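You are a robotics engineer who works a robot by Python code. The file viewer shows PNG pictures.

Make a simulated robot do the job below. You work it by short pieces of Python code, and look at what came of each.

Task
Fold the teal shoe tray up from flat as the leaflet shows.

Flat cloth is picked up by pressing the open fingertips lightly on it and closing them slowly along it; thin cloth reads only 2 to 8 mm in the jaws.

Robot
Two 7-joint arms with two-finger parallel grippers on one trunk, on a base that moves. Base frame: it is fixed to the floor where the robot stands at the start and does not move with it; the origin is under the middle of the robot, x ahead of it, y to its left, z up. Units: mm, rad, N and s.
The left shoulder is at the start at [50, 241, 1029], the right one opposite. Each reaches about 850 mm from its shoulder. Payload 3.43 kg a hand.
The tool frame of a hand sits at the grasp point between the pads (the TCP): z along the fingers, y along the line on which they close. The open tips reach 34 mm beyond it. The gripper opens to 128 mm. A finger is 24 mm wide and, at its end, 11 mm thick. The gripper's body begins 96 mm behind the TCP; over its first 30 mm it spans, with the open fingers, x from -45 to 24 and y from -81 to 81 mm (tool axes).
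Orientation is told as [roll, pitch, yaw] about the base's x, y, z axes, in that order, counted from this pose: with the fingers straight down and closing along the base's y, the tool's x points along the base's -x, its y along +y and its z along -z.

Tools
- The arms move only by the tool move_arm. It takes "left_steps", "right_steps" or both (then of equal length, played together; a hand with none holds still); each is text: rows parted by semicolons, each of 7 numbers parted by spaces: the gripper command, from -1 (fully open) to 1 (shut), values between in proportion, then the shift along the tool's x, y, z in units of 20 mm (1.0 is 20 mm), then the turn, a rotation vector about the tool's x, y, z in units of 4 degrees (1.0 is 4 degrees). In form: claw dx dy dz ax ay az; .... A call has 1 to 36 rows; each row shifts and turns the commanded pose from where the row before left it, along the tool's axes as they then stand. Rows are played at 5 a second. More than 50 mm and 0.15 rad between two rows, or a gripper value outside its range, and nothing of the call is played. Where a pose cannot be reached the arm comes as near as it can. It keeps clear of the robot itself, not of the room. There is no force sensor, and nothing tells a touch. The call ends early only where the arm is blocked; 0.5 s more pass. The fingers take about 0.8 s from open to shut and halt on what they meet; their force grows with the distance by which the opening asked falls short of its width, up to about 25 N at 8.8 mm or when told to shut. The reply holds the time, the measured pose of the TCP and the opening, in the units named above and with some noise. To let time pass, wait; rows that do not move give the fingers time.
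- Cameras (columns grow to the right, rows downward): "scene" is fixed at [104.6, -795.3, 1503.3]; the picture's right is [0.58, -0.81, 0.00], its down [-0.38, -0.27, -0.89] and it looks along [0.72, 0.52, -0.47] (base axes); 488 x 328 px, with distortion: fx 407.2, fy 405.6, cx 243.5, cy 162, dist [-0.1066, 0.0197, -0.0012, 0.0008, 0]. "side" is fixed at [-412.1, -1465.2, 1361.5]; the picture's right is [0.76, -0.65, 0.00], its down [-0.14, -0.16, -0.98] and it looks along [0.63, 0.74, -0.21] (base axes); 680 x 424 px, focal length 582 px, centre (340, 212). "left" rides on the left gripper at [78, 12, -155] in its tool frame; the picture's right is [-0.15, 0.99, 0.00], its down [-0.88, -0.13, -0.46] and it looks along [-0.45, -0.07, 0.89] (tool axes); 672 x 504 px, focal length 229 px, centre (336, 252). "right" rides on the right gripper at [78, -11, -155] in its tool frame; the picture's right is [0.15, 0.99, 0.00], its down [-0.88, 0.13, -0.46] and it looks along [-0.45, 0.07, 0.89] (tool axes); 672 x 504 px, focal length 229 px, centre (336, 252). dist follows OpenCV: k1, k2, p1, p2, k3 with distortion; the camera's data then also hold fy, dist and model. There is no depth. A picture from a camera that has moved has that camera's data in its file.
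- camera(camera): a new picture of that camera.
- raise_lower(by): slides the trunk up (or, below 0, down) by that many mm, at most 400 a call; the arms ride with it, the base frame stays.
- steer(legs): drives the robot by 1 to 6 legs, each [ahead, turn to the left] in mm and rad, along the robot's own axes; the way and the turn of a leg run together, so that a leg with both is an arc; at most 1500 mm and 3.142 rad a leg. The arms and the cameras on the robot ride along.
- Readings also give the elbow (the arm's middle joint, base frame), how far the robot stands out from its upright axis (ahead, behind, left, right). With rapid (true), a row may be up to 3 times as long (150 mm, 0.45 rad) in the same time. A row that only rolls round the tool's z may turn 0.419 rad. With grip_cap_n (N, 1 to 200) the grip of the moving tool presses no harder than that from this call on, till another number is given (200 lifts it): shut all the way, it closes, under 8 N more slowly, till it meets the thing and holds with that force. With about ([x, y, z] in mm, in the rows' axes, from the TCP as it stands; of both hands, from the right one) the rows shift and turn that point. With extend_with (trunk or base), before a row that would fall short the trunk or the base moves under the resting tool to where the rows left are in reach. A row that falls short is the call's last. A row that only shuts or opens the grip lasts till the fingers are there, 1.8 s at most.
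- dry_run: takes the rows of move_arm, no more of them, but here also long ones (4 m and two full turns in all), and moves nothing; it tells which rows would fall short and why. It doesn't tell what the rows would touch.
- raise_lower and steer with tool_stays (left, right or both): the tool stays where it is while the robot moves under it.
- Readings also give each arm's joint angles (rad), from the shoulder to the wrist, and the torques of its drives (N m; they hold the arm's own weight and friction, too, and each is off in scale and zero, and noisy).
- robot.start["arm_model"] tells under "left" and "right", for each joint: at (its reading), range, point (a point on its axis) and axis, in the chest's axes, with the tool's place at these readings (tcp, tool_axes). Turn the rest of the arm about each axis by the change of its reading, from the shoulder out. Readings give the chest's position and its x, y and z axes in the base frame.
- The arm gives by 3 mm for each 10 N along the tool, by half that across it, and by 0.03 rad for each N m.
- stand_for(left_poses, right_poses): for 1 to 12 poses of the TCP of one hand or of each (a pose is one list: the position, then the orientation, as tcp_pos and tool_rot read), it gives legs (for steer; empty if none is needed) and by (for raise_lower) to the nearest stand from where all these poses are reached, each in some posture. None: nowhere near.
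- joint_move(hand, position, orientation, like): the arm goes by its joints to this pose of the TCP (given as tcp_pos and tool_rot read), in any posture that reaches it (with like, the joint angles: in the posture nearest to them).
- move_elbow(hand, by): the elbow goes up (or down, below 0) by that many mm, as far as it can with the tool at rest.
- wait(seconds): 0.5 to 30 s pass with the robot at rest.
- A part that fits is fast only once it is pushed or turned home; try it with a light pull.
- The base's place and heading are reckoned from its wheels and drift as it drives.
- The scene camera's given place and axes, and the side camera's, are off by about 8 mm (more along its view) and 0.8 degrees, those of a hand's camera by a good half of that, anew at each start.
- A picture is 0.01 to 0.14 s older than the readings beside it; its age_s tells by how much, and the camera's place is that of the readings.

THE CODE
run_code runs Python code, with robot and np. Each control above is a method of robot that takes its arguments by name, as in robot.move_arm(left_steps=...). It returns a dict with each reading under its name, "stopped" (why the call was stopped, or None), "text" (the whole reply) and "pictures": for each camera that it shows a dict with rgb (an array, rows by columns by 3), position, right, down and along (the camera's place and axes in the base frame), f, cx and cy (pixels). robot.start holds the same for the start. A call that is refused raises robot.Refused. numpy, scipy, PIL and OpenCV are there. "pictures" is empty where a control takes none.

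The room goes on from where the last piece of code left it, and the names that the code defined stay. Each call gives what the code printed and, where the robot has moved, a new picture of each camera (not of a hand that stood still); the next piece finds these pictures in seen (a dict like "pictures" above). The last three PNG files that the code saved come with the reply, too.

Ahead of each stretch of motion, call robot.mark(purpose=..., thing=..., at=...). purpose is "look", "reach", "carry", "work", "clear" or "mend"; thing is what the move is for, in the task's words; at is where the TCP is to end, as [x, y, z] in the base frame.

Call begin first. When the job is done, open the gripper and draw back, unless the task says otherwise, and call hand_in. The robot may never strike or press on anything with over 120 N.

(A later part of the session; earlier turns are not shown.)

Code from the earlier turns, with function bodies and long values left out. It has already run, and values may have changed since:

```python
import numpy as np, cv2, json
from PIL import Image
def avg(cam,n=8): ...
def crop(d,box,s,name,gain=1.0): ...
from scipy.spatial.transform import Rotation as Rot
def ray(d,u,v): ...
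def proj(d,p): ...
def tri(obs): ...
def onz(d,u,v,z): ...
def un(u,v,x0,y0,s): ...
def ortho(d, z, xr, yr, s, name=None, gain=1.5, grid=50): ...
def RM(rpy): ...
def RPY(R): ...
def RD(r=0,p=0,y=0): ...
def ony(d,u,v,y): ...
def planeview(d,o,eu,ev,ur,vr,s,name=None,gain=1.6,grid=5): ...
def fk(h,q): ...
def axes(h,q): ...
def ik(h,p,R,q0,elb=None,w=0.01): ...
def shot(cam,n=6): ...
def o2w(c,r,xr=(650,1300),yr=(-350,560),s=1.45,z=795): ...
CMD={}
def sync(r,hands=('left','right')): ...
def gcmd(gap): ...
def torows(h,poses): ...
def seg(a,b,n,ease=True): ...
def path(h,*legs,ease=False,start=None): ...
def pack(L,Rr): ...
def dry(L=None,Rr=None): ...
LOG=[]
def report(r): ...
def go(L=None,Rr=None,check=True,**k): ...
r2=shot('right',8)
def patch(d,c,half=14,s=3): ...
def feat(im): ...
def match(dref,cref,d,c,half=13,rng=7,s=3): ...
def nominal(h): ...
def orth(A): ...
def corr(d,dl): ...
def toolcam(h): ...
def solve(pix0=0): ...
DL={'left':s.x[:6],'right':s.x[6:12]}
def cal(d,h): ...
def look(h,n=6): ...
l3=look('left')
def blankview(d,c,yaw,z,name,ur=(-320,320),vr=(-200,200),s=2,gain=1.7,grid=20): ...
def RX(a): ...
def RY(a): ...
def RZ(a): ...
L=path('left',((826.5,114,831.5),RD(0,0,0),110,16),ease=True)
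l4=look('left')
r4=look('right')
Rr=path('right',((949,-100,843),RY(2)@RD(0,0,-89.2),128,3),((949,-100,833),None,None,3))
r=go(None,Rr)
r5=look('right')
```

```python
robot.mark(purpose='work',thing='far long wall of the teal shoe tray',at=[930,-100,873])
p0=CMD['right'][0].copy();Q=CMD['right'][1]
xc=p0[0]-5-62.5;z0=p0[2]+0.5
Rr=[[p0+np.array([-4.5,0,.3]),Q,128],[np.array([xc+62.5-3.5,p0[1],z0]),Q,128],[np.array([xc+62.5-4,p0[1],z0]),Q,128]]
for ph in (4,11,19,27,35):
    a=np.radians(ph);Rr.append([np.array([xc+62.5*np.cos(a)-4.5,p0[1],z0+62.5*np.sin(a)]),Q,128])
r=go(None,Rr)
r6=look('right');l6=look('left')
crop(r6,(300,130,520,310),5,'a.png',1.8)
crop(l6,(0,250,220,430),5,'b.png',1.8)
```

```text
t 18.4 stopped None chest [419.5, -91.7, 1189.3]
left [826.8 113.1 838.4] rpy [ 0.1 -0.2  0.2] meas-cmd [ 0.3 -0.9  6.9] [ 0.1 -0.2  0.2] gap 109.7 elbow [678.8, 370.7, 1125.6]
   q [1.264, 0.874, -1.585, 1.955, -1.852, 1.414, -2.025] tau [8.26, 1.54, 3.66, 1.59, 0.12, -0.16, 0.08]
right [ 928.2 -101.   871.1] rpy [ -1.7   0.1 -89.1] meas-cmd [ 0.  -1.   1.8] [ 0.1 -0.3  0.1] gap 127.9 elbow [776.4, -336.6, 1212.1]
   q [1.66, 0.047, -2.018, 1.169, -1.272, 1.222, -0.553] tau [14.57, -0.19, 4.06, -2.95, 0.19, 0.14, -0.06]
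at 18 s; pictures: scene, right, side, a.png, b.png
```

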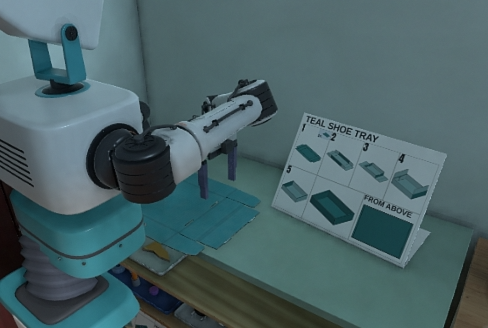

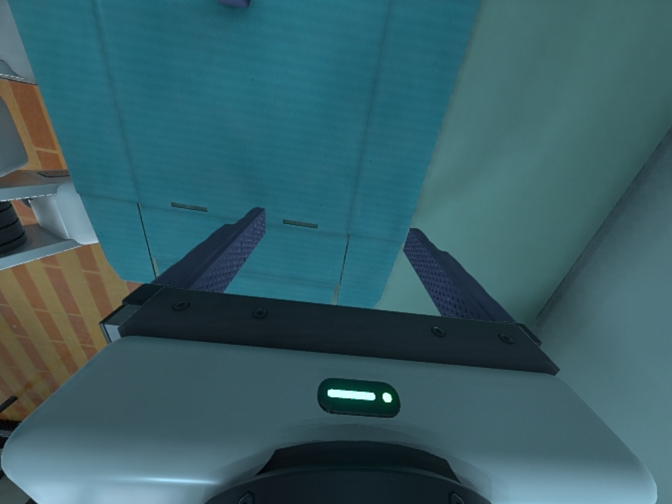

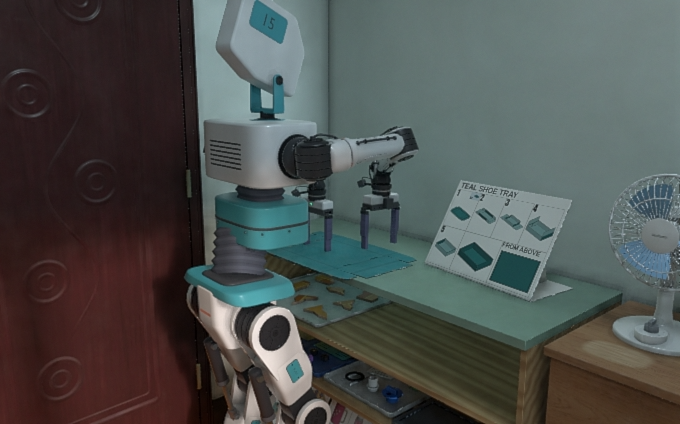

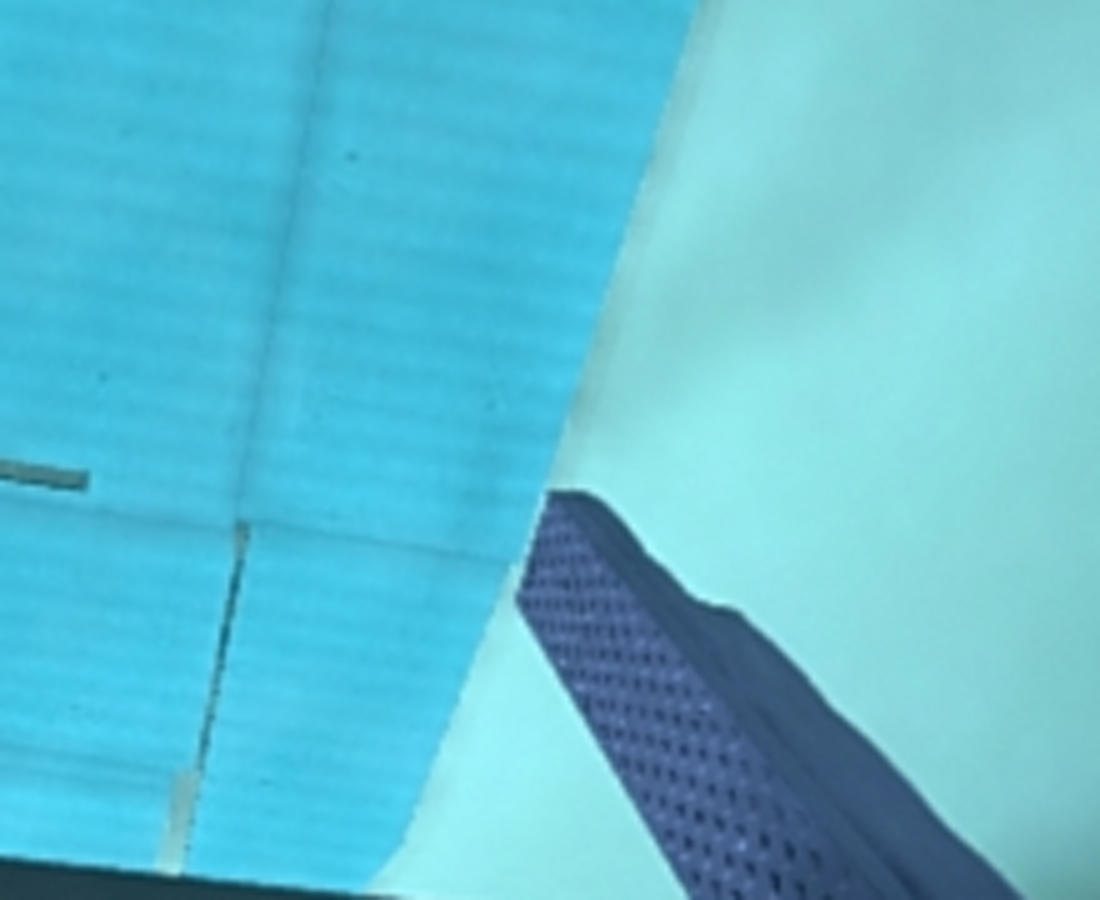

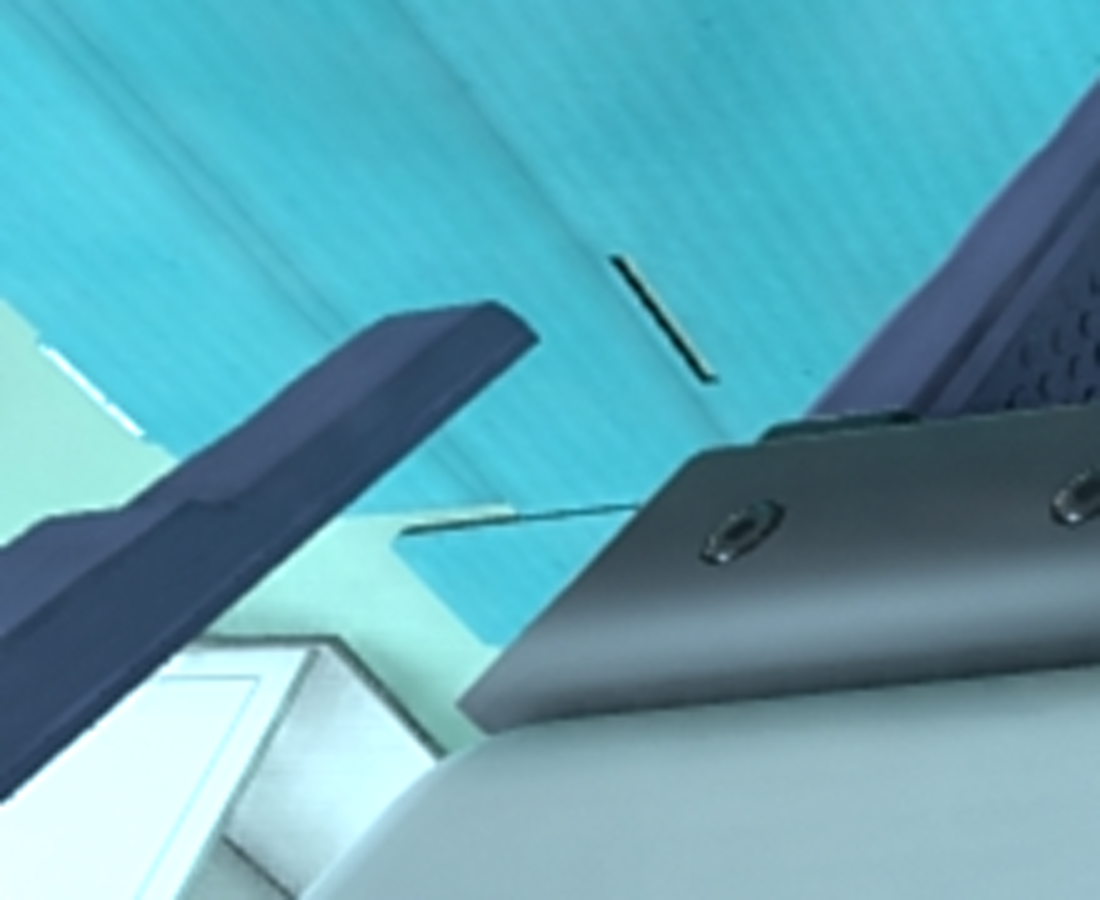

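```python
a=blankview(r4,(825,35),0,802,None,ur=(60,240),vr=(-200,-20),s=4,grid=10)
b=blankview(r6,(825,35),0,802,None,ur=(60,240),vr=(-200,-20),s=4,grid=10)
Image.fromarray(np.hstack([a,b])).save('a.png')
a=blankview(l4,(825,35),0,802,None,ur=(-300,200),vr=(20,130),s=2.6,grid=10)
b=blankview(l6,(825,35),0,802,None,ur=(-300,200),vr=(20,130),s=2.6,grid=10)
Image.fromarray(np.vstack([a,b])).save('b.png')
s6=shot('scene',12);crop(s6,(130,160,280,260),8,'c.png',2)
```

```text
at 18 s; pictures: a.png, b.png, c.png
```

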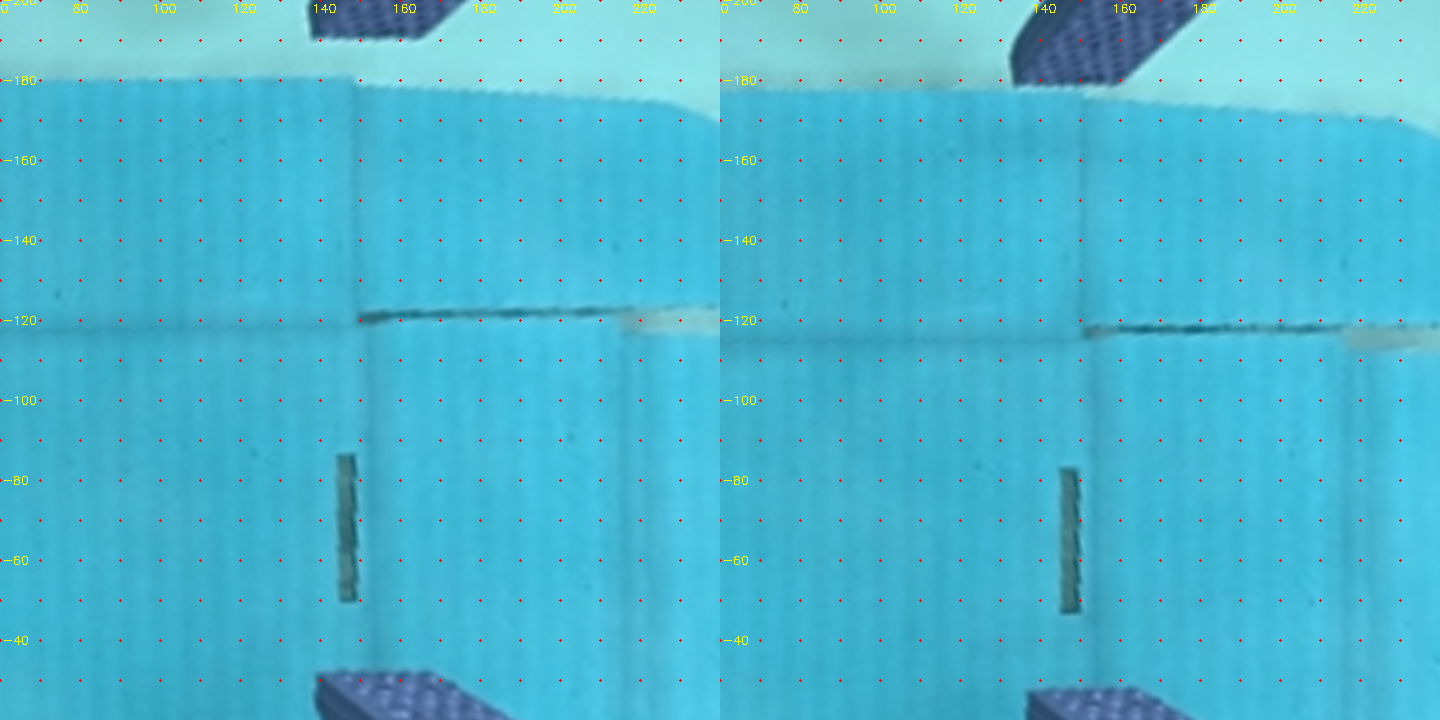

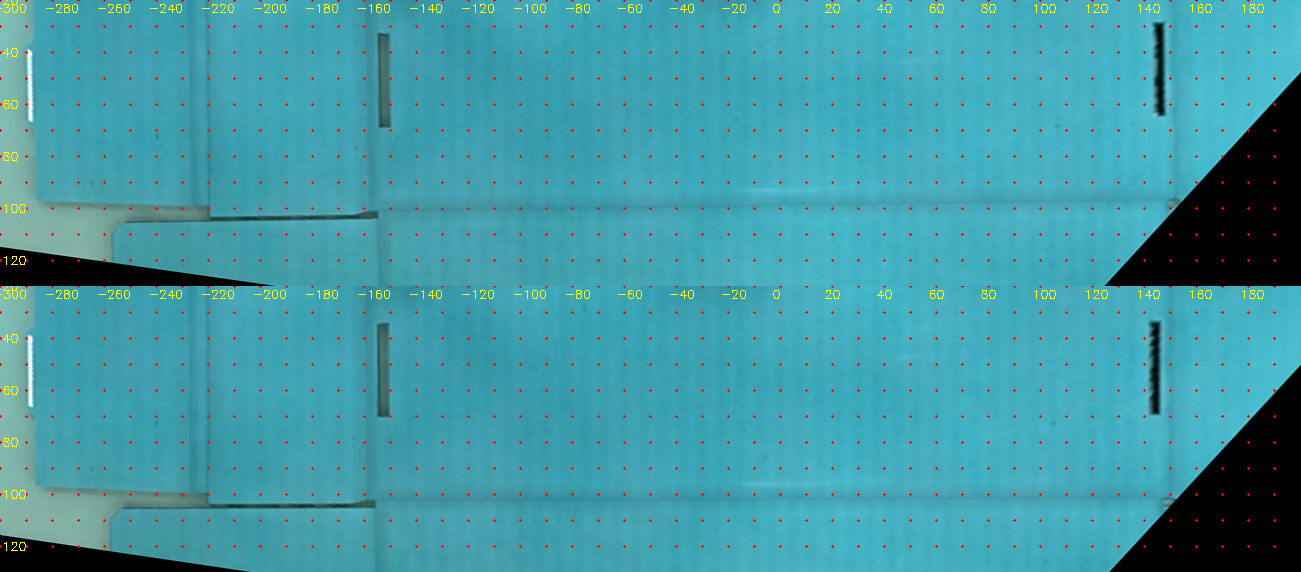

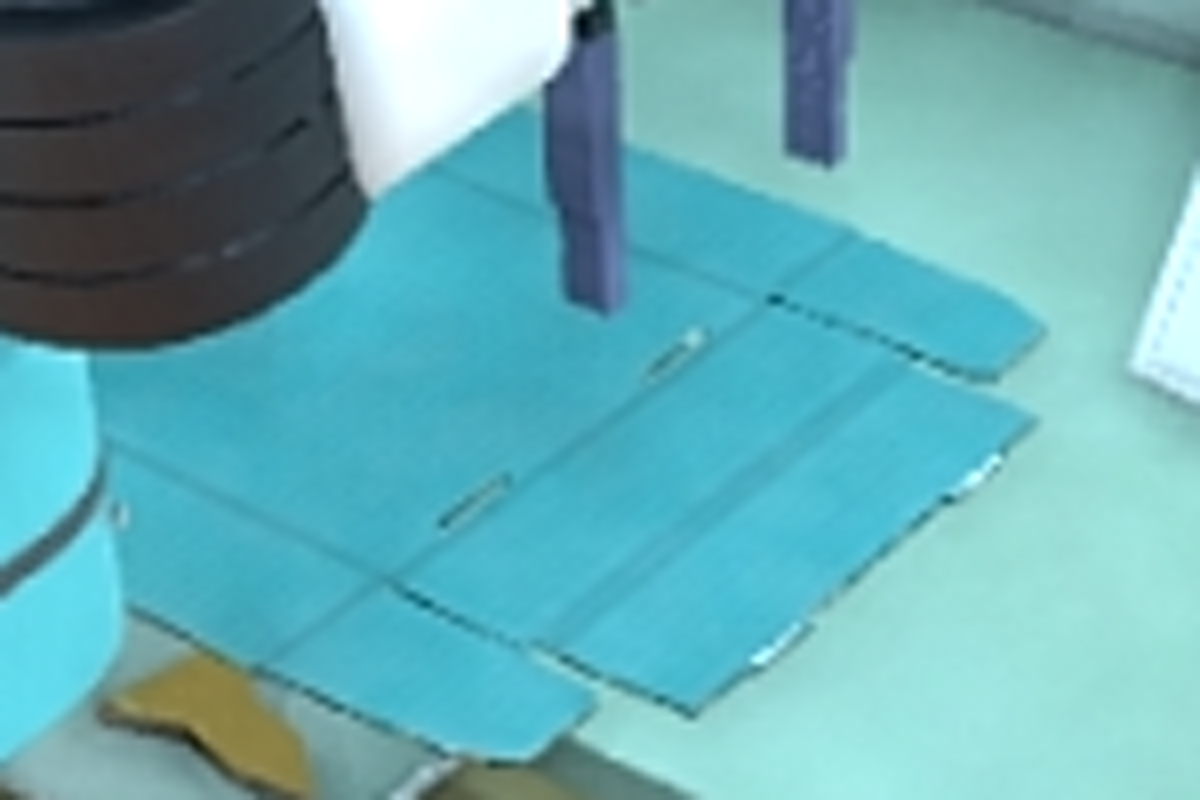

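```python
robot.mark(purpose='mend',thing='far long wall of the teal shoe tray',at=[934,-100,837])
L=path('left',((826.5,114,823),None,None,4))
Rr=path('right',((945,-100,850),RY(2)@RD(0,0,-90),128,2),((946,-100,836),None,None,2),((946,-100,830),None,None,2),((931,-100,830),None,None,4))
r=go(L,Rr)
def wrench(h,r,r0,tip=(0,0,34)):
    # force at the tip from the change of the joint torques (same pose assumed); force ON the tip
    q=np.array(r[h+'_joint angles']);P,R,pts=fk(h,q);ax=axes(h,q);t=P+R@np.array(tip)
    J=np.array([np.cross(ax[i],t-pts[i])/1000 for i in range(7)])
    dt=np.array(r[h+'_joint torques'])-np.array(r0[h+'_joint torques'] if isinstance(r0,dict) else r0)
    w=1/np.array([.5,.5,.3,.3,.08,.08,.08])
    return -np.linalg.lstsq(J*w[:,None],dt*w,rcond=None)[0]
print(wrench('right',r,LOG[-2][0],(0,64,34)),wrench('left',r,LOG[-2][0]))
r7=look('right')
print(r['right_tcp_pos']+RM(r['right_tool_rot'])@np.array([0,64,34]))
blankview(r7,(825,35),0,802,'a.png',ur=(40,240),vr=(-220,-90),s=5,grid=10);
```

```text
t 20.7 stopped None chest [417.8, -92.8, 1190.7]
left [826.3 112.7 838.3] rpy [ 0.  -0.1 -0.1] meas-cmd [-0.2 -1.3 15.3] [-0.  -0.1 -0.1] gap 110.0 elbow [678.7, 369.4, 1120.8]
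   q [1.26, 0.874, -1.585, 1.951, -1.852, 1.412, -2.032] tau [3.87, 0.35, 0.12, -1.19, -0.8, -1.23, 0.14]
right [ 936.7 -101.9  835.2] rpy [ -1.    0.  -90.5] meas-cmd [ 5.7 -1.9  5.2] [-0.  -1.  -0.5] gap 127.9 elbow [780.7, -326.9, 1182.7]
   q [1.583, 0.017, -2.04, 1.087, -1.309, 1.176, -0.565] tau [9.53, -3.09, 3.22, 2.35, 2.35, 0.98, -0.06]
[ 8.44 -2.05  4.84] [-5.04  1.95 18.67]
[1000.08 -102.42  800.05]
at 21 s; pictures: scene, right, side, a.png
```

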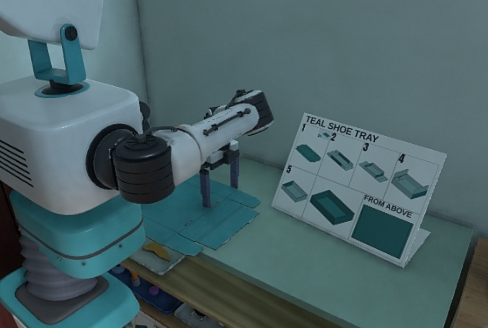

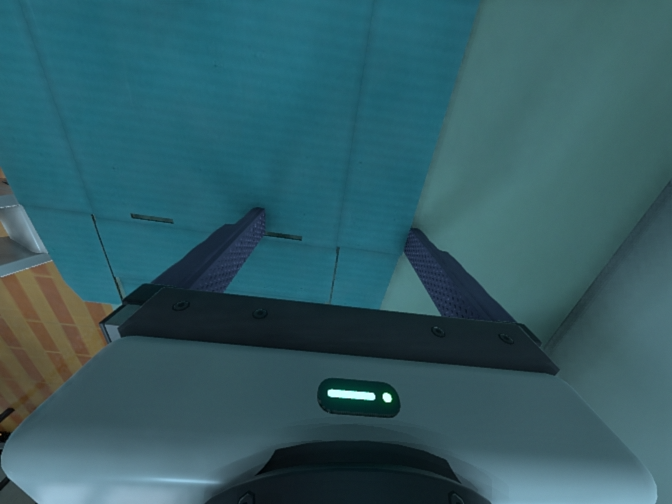

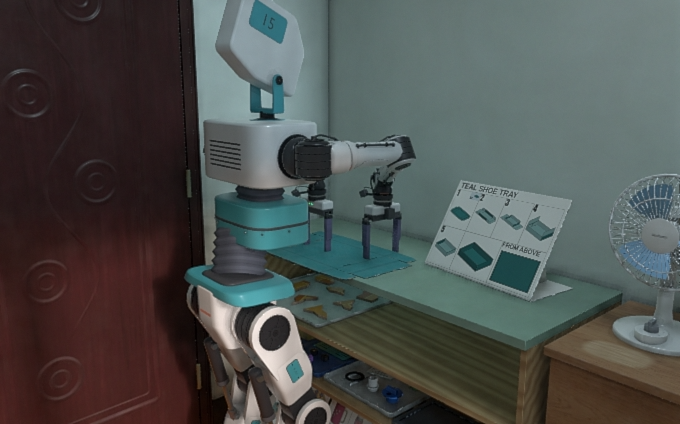

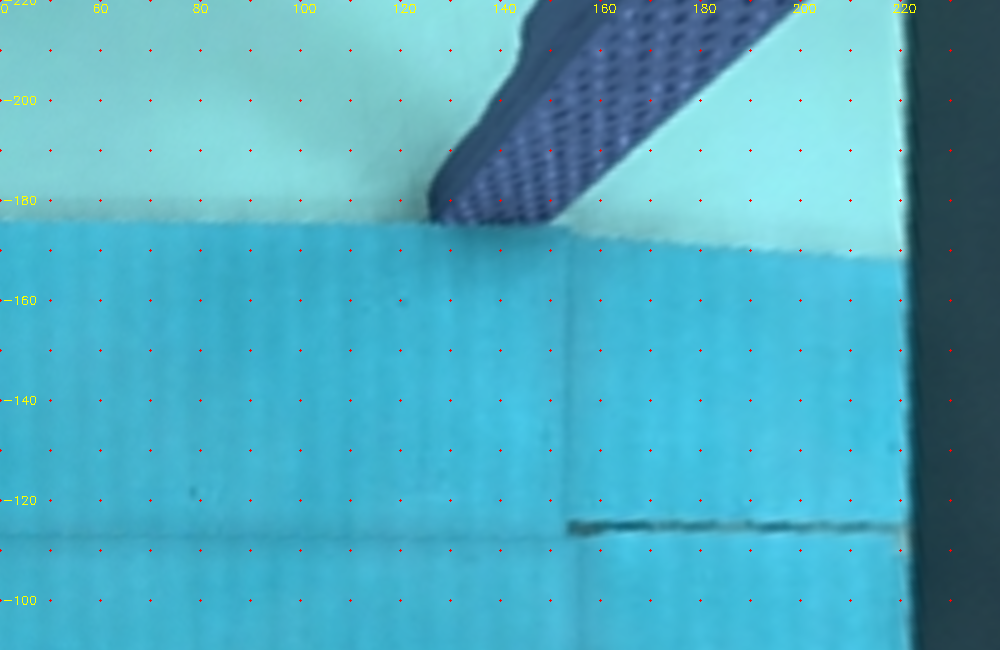

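```python
robot.mark(purpose='work',thing='far long wall of the teal shoe tray',at=[924,-100,870])
p0=CMD['right'][0].copy();Q=CMD['right'][1]
Rr=[]
for ph,pre in ((2,1.5),(9,3),(18,3),(27,3),(35,3)):
    a=np.radians(ph);Rr.append([p0+np.array([-62.5*(1-np.cos(a))-pre,0,62.5*np.sin(a)]),Q,128])
r=go(None,Rr)
REF_R=LOG[-3][0]
print(wrench('right',r,REF_R,(0,64,34)),wrench('left',r,REF_R))
r8=look('right')
```

```text
t 22.7 stopped None chest [418.4, -92.9, 1189.3]
left [824.5 113.4 836.6] rpy [-0.1 -0.1 -0.3] meas-cmd [-2.  -0.6 13.6] [-0.1 -0.1 -0.3] gap 109.6 elbow [677.6, 372.5, 1119.1]
   q [1.264, 0.873, -1.583, 1.953, -1.848, 1.415, -2.035] tau [4.23, 1.01, 0.59, -1.36, -1.07, -1.01, 0.36]
right [915.7 -98.5 867.4] rpy [ -1.7   0.1 -90. ] meas-cmd [-1.   1.5  1.6] [ 0.1 -0.3 -0. ] gap 127.9 elbow [779.2, -337.0, 1214.4]
   q [1.679, 0.054, -2.042, 1.229, -1.265, 1.192, -0.501] tau [14.29, 0.32, 4.05, -2.59, 0.09, 0.14, -0.07]
[-0.28  0.09  0.45] [-5.55  0.82 17.24]
at 23 s; pictures: scene, right, side
```

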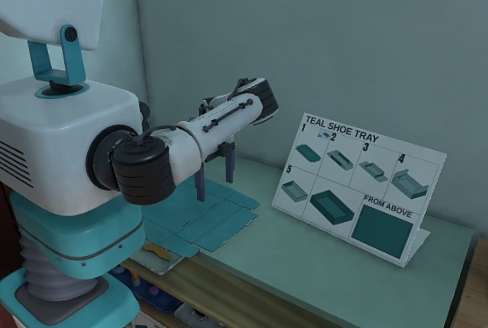

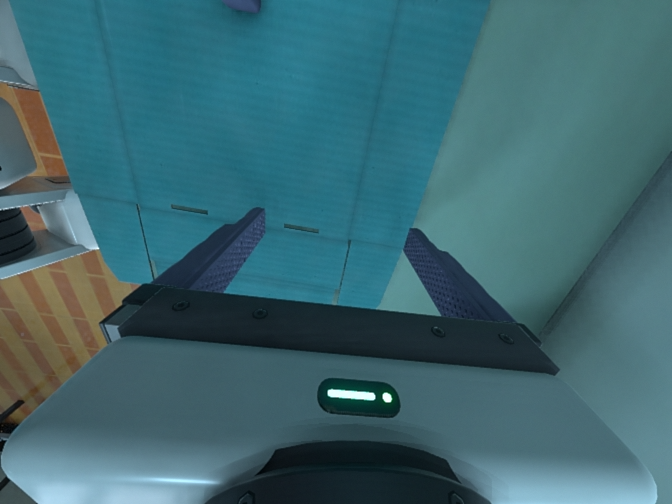

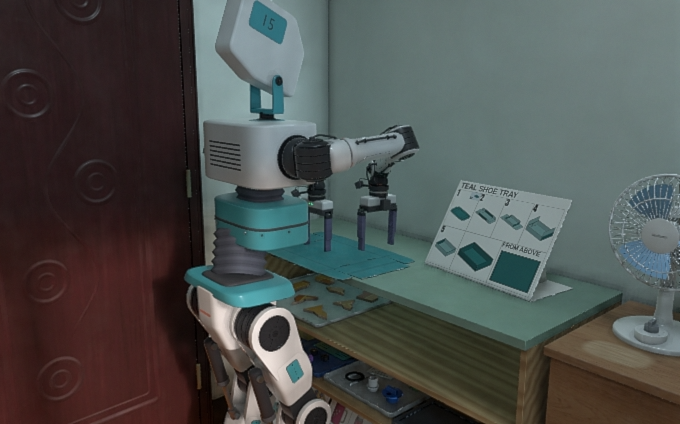

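```python
a=blankview(r6,(825,35),0,802,None,ur=(60,260),vr=(-200,-20),s=3.6,grid=10)
b=blankview(r8,(825,35),0,802,None,ur=(60,260),vr=(-200,-20),s=3.6,grid=10)
Image.fromarray(np.hstack([a,b])).save('a.png')
s8=shot('scene',12);crop(s8,(130,160,280,260),8,'b.png',2)
l8=look('left');crop(l8,(0,250,220,430),5,'c.png',1.8)
```

```text
at 23 s; pictures: a.png, b.png, c.png
```

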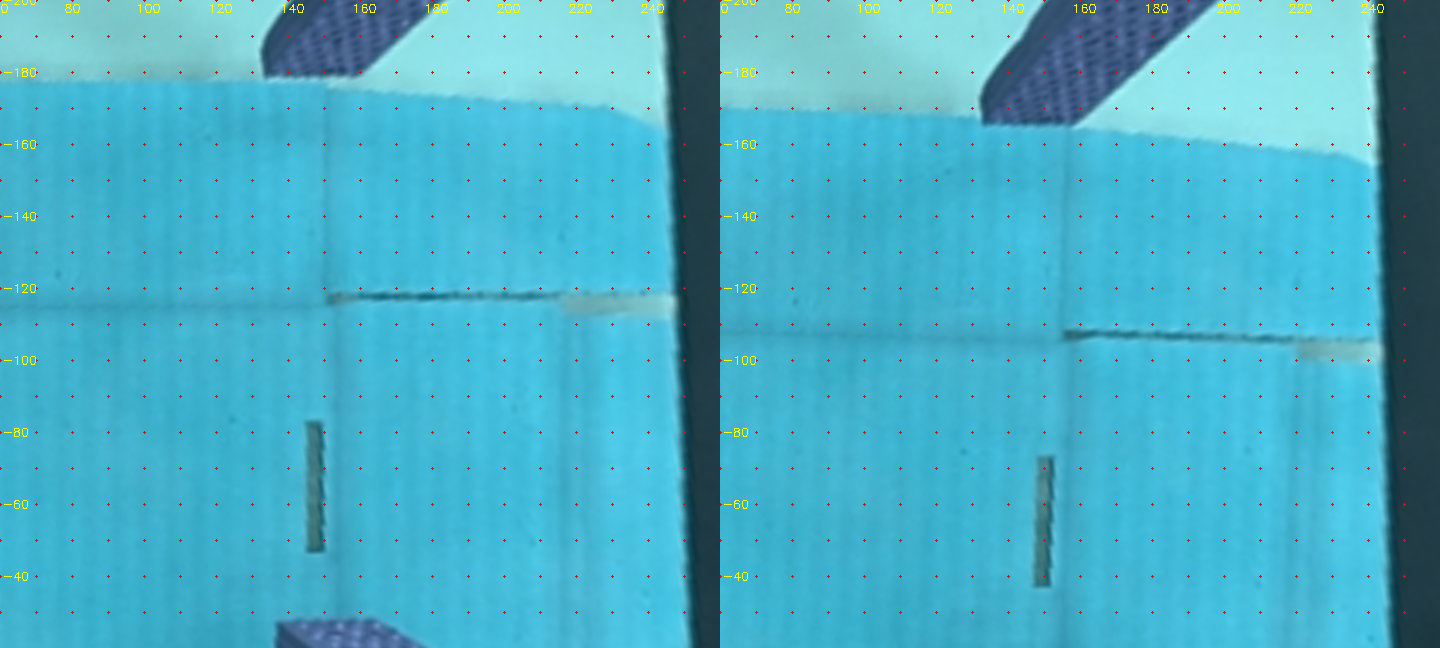

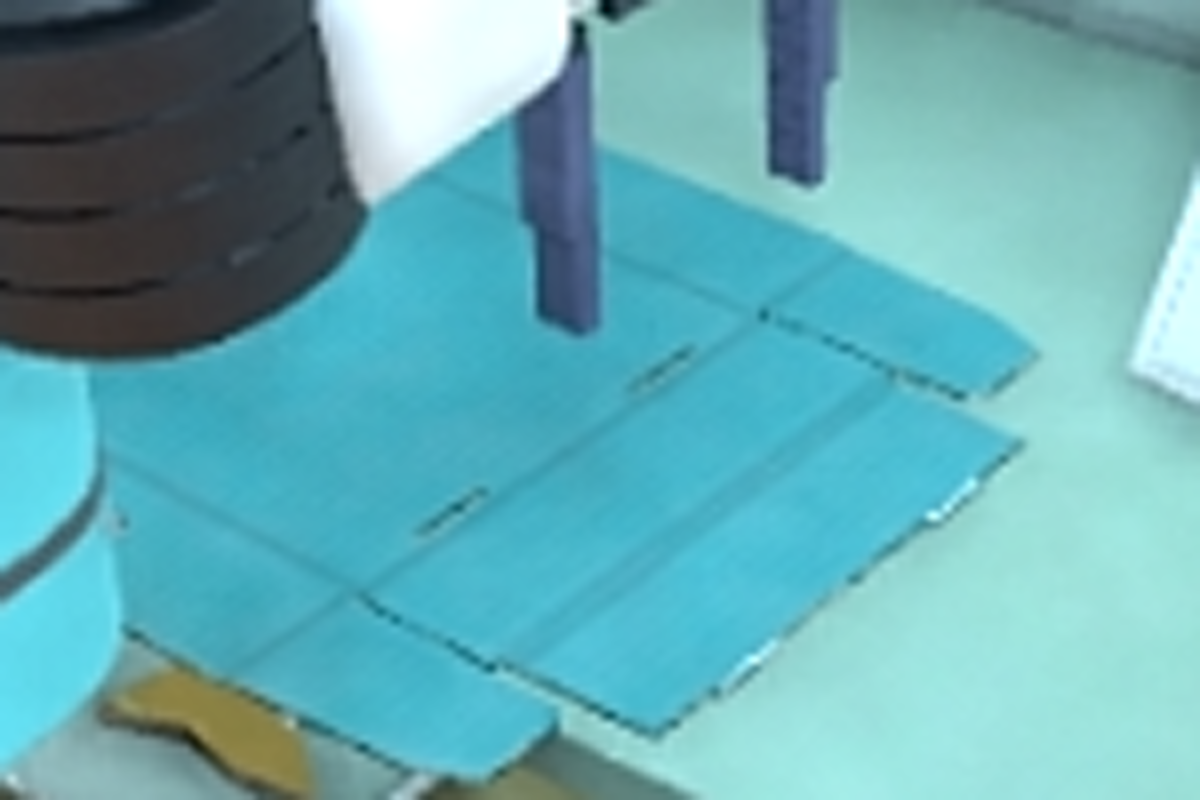

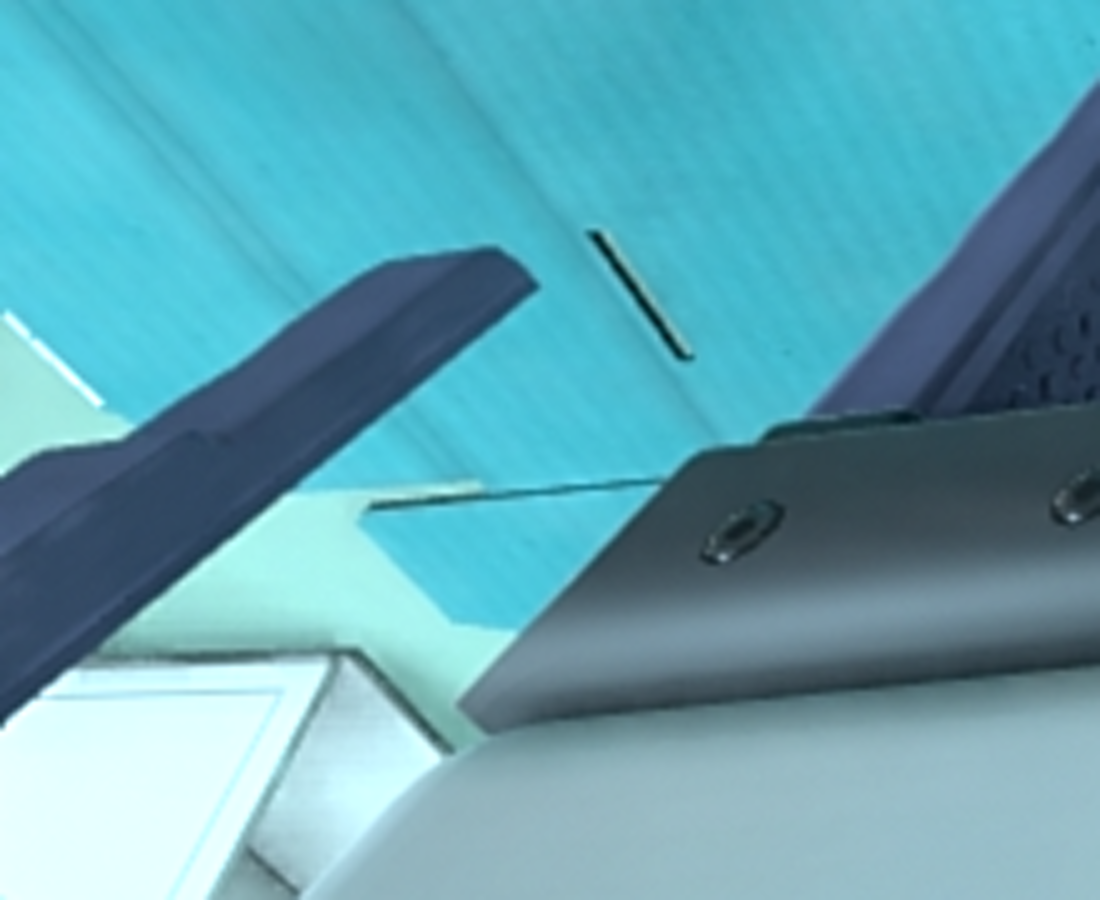

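```python
def slotfind(d,c,yaw,z=802.5):
    # centres of the four slots -> pose of the blank
    a=np.radians(yaw);ea=np.array([-np.sin(a),np.cos(a),0]);eb=np.array([np.cos(a),np.sin(a),0]);out={}
    for sa in(-1,1):
        for sb in(-1,1):
            p=np.array([c[0],c[1],z])+sa*150.5*ea+sb*58*eb
            uv=proj(d,p)[0]
            if not(15<uv[0]<657 and 15<uv[1]<400): continue
            im=planeview(d,p,ea,eb,(-14,14),(-32,32),4,gain=1,grid=0).astype(float)
            f=im[...,2]-im[...,0];f=f/np.median(f)
            m=(f<0.55).astype(np.uint8);n,lab,st,ce=cv2.connectedComponentsWithStats(m)
            for i in range(1,n):
                if 120<st[i,3]<165 and st[i,2]<45: out[(sa,sb)]=p+(ce[i][0]/4-14)*ea+(ce[i][1]/4-32)*eb
    return out
def posefit(o):
    k=list(o);A=np.array([[sb*58,sa*150.5] for sa,sb in k]);B=np.array([o[i][:2] for i in k])
    a=A-A.mean(0);b=B-B.mean(0);th=np.arctan2((a[:,0]*b[:,1]-a[:,1]*b[:,0]).sum(),(a*b).sum())
    Rm=np.array([[np.cos(th),-np.sin(th)],[np.sin(th),np.cos(th)]]);c=B.mean(0)-Rm@A.mean(0)
    return c,np.degrees(th),(B-(A@Rm.T+c)).round(1)
for d in(l4,l6,l8,r8):
    o=slotfind(d,(826,36),0);print(list(o),posefit(o) if len(o)>1 else o)
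def tcp_for(c,Q,tip): return np.array(c,float)-Q@np.array(tip,float)
QN=RY(-18)@RD(0,0,-91.5)
TN=(0,-64,34)
robot.mark(purpose='reach',thing='near long wall of the teal shoe tray',at=list(tcp_for((653,-95,776),QN,TN)))
Rr=path('right',(tcp_for((665,-95,828),QN,TN),QN,128,9),(tcp_for((641,-95,812),QN,TN),QN,128,2),(tcp_for((653,-95,774),QN,TN),QN,128,3))
dry(None,Rr)
```

```text
[(-1, -1), (-1, 1), (1, -1)] (array([833.3 ,  39.87]), np.float64(0.7028174041521872), array([[ 1.1,  1.3],
       [-1.6,  1. ],
       [ 0.4, -2.3]]))
[(-1, -1), (-1, 1), (1, -1)] (array([830.05,  40.39]), np.float64(0.07982296076929593), array([[ 1.3,  1.8],
       [-1.8,  1.4],
       [ 0.5, -3.2]]))
[(-1, -1), (-1, 1), (1, -1)] (array([825.93,  39.98]), np.float64(-1.9039876972958716), array([[ 1.1,  1.3],
       [-1.6,  1.4],
       [ 0.4, -2.7]]))
[(-1, -1), (-1, 1)] (array([827.8 ,  37.67]), np.float64(-1.833550955276512), array([[ 1.1, -0. ],
       [-1.1,  0. ]]))
every row is in reach
at 23 s; pictures: scene, side
```

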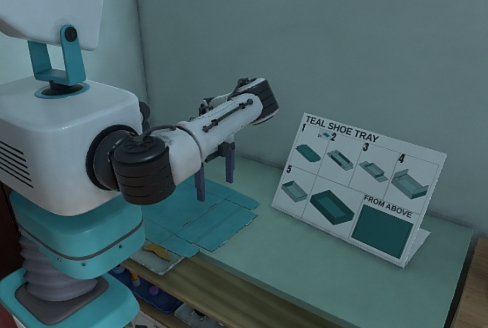

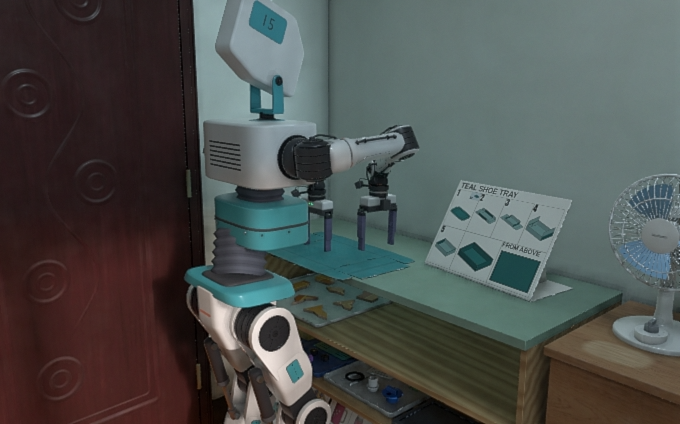

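```python
r=go(None,Rr);BASE_N=r
r9=look('right')
print(r['right_tcp_pos']+RM(r['right_tool_rot'])@np.array(TN))
blankview(r9,(825,35),0,800,'a.png',ur=(0,240),vr=(60,220),s=4,grid=10);
```

```text
t 26.5 stopped None chest [418.4, -93.0, 1188.8]
left [824.6 113.4 836.6] rpy [-0.1 -0.1 -0.3] meas-cmd [-1.9 -0.6 13.6] [-0.1 -0.1 -0.3] gap 109.6 elbow [677.6, 372.5, 1119.1]
   q [1.264, 0.874, -1.583, 1.953, -1.847, 1.417, -2.035] tau [3.98, 1.63, 0.61, -1.27, -0.97, -1.18, 0.3]
right [703.4 -97.9 827.7] rpy [ 18.2   0.5 -91.4] meas-cmd [ 0.1 -1.2  1.6] [ 0.  -0.2 -0. ] gap 127.9 elbow [762.4, -274.6, 1253.0]
   q [1.829, -0.152, -2.243, 2.176, -2.042, 1.077, 0.913] tau [9.88, 2.29, 3.15, -0.39, -0.14, 0.21, -0.04]
[653.22 -96.16 775.45]
at 27 s; pictures: scene, right, side, a.png
```

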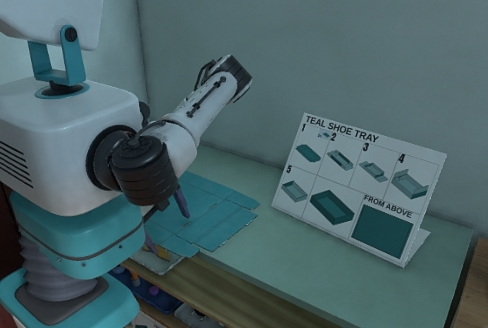

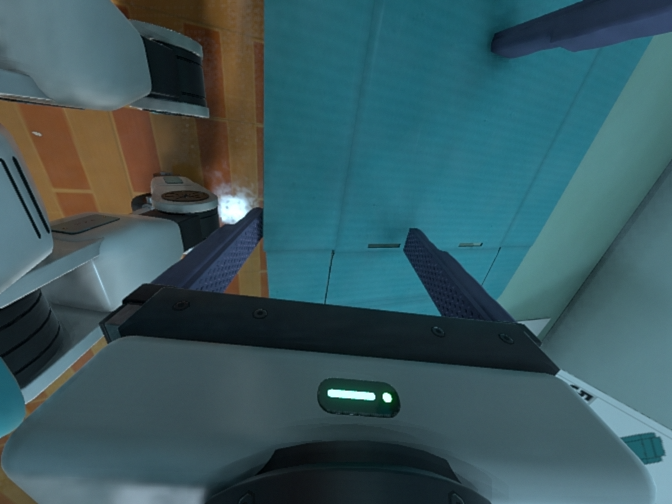

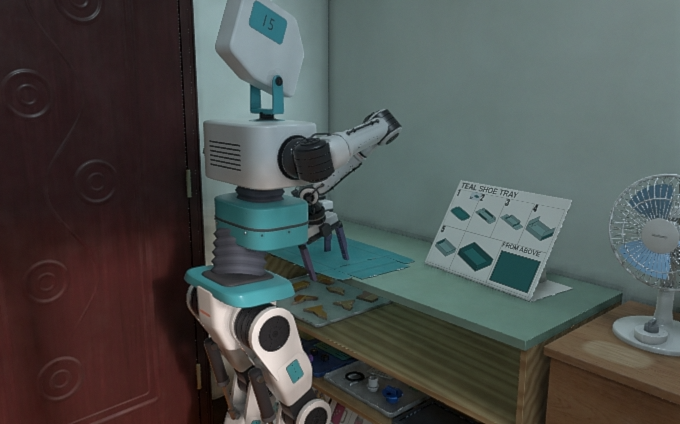

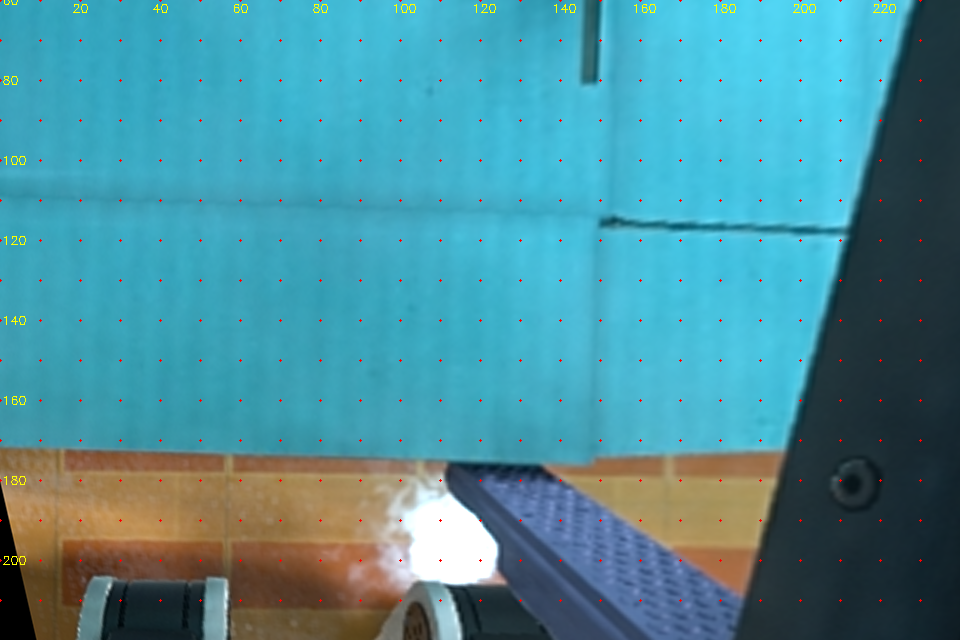

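```python
def nearc(ph,s,pre,C=(712.3,801),y=-95):
    a=np.radians(ph);t=np.radians(18)
    E=np.array([C[0]-62.5*np.cos(a),C[1]+62.5*np.sin(a)])+s*np.array([np.sin(t),-np.cos(t)])+pre*np.array([np.cos(t),np.sin(t)])
    return np.array([E[0],y,E[1]-1.5])
robot.mark(purpose='work',thing='near long wall of the teal shoe tray',at=list(tcp_for(nearc(20,23,3),QN,TN)))
Rr=[[tcp_for(nearc(*v),QN,TN),QN,128] for v in((0,27,0),(3,26,3),(9,25,3.5),(15,24,3.5),(20,23,3.5))]
r=go(None,Rr)
print(wrench('right',r,BASE_N,(0,-64,12)))
r10=look('right');l10=look('left')
s10=shot('scene',8);crop(s10,(130,160,280,260),8,'b.png',2)
```

```text
t 27.9 stopped None chest [417.9, -93.2, 1186.7]
left [827.1 113.9 837.7] rpy [ 0.1 -0.3  0.7] meas-cmd [ 0.6 -0.1 14.7] [ 0.1 -0.3  0.7] gap 109.6 elbow [678.3, 372.4, 1122.4]
   q [1.264, 0.871, -1.581, 1.95, -1.85, 1.415, -2.018] tau [2.82, 1.32, -0.61, 0.07, -0.37, -0.15, -0.14]
right [712.8 -97.4 852.7] rpy [ 18.2   0.3 -91. ] meas-cmd [-1.5 -0.7  0.5] [-0.2 -0.2  0.4] gap 127.9 elbow [762.3, -286.7, 1272.3]
   q [1.892, -0.106, -2.192, 2.196, -1.962, 1.073, 0.84] tau [11.72, 3.33, 3.98, -2.92, -0.93, 0.98, -0.03]
[-4.59 -0.93 -3.62]
at 28 s; pictures: scene, right, side, b.png
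```

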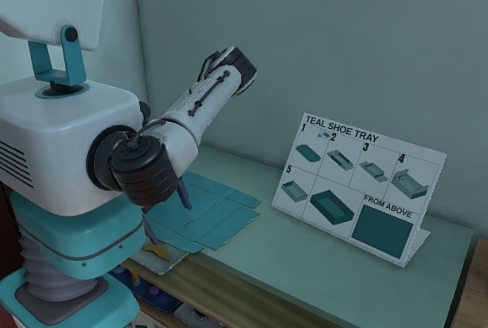

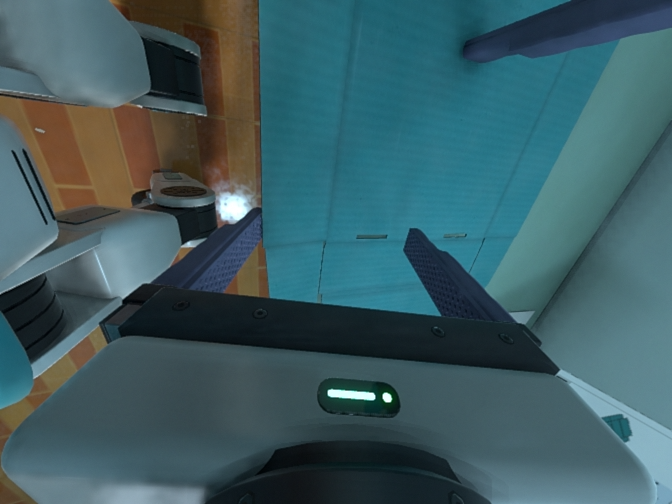

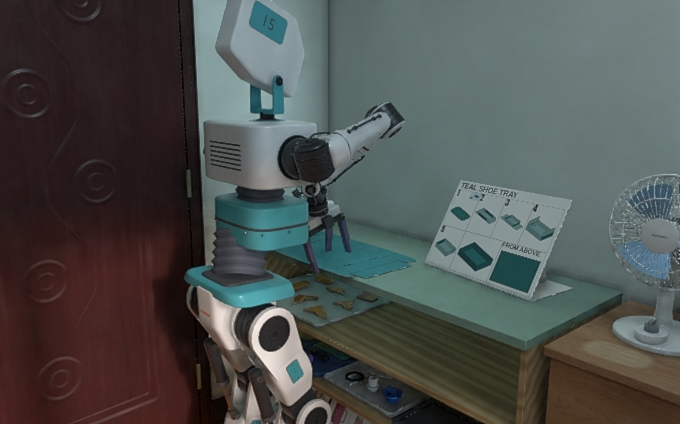

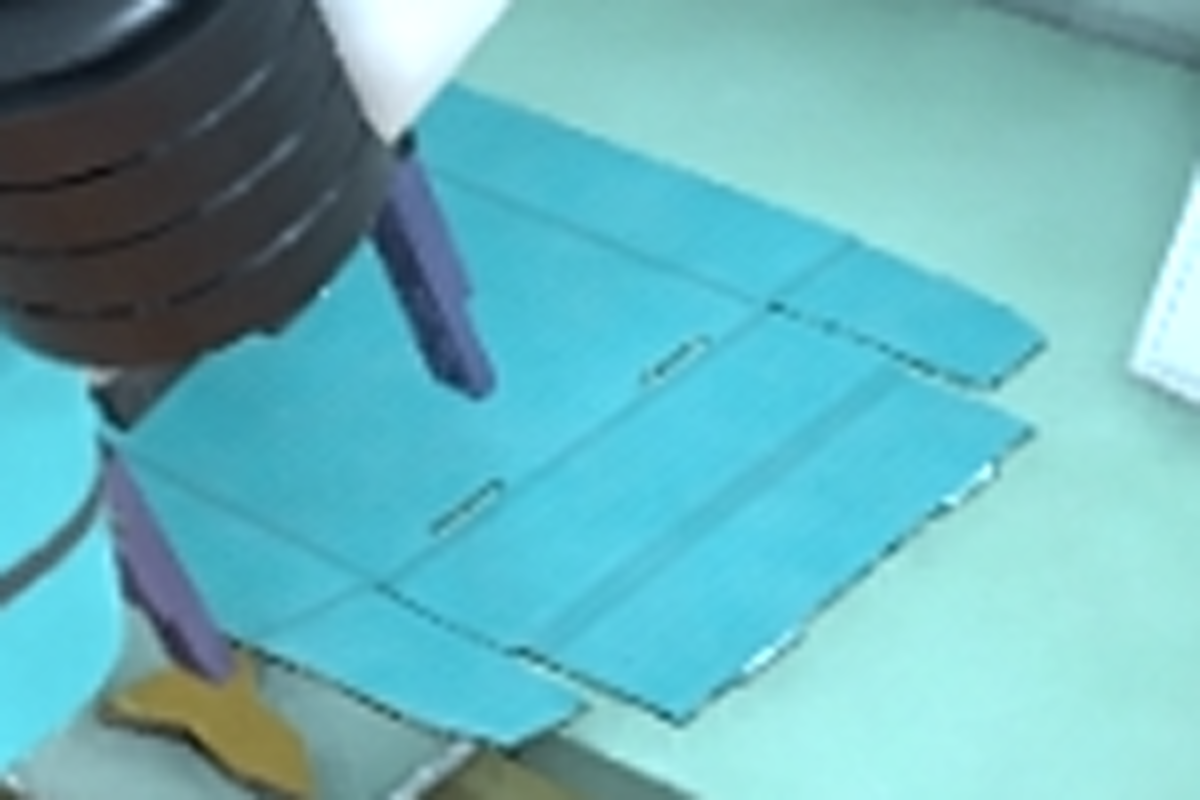

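```python
ZC=800.0
# blank frame: X toward the far wall, Y to the left, Z up; lines on the printed (upper) face
def rotabout(P,o,ax,deg):
    return (np.array(P,float)-o)@Rot.from_rotvec(np.array(ax,float)*np.radians(deg)).as_matrix().T+o
def model(st):
    M={}
    M['floor']=np.array([(-109,-157.5,0),(109,-157.5,0),(109,157.5,0),(-109,157.5,0)],float)
    for sx,n in((-1,'N'),(1,'F')):
        o=np.array([sx*109,0,0.]);ax=(0,-sx,0)
        M[n]=rotabout([(sx*109,-155,0),(sx*171.5,-155,0),(sx*171.5,155,0),(sx*109,155,0)],o,ax,st.get(n,0))
        for sy,m in((-1,'R'),(1,'L')):
            E=[(sx*112,sy*155,0),(sx*112,sy*254,0),(sx*116,sy*258,0),(sx*155,sy*258,0),(sx*165,sy*232,0),(sx*169.5,sy*155,0)]
            M[n+m]=rotabout(rotabout(E,np.array([0,sy*155.,0]),(sy,0,0),st.get(n+m,0)),o,ax,st.get(n,0))
    for sy,m in((-1,'R'),(1,'L')):
        ax=(sy,0,0);h=lambda y:np.array([0,sy*y,0.])
        f1=lambda P:rotabout(P,h(157.5),ax,st.get(m+'1',0));f2=lambda P:f1(rotabout(P,h(221),ax,st.get(m+'2',0)));f3=lambda P:f2(rotabout(P,h(227.5),ax,st.get(m+'3',0)))
        M[m+'1']=f1([(-110,sy*157.5,0),(110,sy*157.5,0),(110,sy*221,0),(-110,sy*221,0)])
        M[m+'2']=f2([(-106,sy*221,0),(106,sy*221,0),(106,sy*227.5,0),(-106,sy*227.5,0)])
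        M[m+'3']=f3([(x,sy*y,0) for x,y in[(-106,227.5),(106,227.5),(103,287.5),(74,287.5),(73,291.5),(43,291.5),(42,287.5),(-42,287.5),(-43,291.5),(-73,291.5),(-74,287.5),(-103,287.5)]])
        for sx in(-1,1): M['s%d%s'%(sx,m)]=np.array([(sx*40,sy*148,0),(sx*76,sy*148,0),(sx*76,sy*153,0),(sx*40,sy*153,0)],float)
    Rw=RZ(st['yaw'])@RY(st.get('pitch',0))@RX(st.get('roll',0))
    return {k:v@Rw.T+np.array([st['x'],st['y'],st.get('z',ZC)]) for k,v in M.items()}
def overlay(d,st,box,s,name=None,gain=1.7,only=None):
    x0,y0,x1,y1=box
    im=cv2.resize(np.clip(d['rgb'][y0:y1,x0:x1]*gain,0,255).astype(np.uint8),None,fx=s,fy=s,interpolation=cv2.INTER_CUBIC)
    if st:
      for k,P in model(st).items():
        if only and k not in only: continue
        for i in range(len(P)):
            a,b=P[i],P[(i+1)%len(P)];n=max(2,int(np.linalg.norm(a-b)/4));pts=np.linspace(a,b,n)
            pts=pts[(pts-d['position'])@d['along']>20]
            if not len(pts): continue
            for u,v in (proj(d,pts)-[x0,y0]+.5)*s-.5:
                if abs(u)<5000 and abs(v)<5000: cv2.circle(im,(int(round(u)),int(round(v))),1,(255,40,0),-1)
    if name: Image.fromarray(im).save(name)
    return im
for d in(l10,r10):
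    o=slotfind(d,(830,38),0,800);print(list(o),posefit(o) if len(o)>1 else o)
c,th,_=posefit(slotfind(l10,(830,38),0,800))
ST=dict(x=c[0],y=c[1],yaw=th,N=14)
overlay(r10,ST,(200,0,640,330),3,'a.png');overlay(l10,ST,(0,0,672,370),2,'b.png');
```

```text
[(-1, -1), (-1, 1), (1, -1)] (array([830.61,  37.24]), np.float64(-0.8125209623251465), array([[ 0.1, -0.6],
       [ 0.1, -0.7],
       [-0.3,  1.4]]))
[(-1, -1), (-1, 1)] (array([829.34,  35.71]), np.float64(-0.6010686657083858), array([[ 0.9, -0. ],
       [-0.9,  0. ]]))
at 28 s; pictures: a.png, b.png
```

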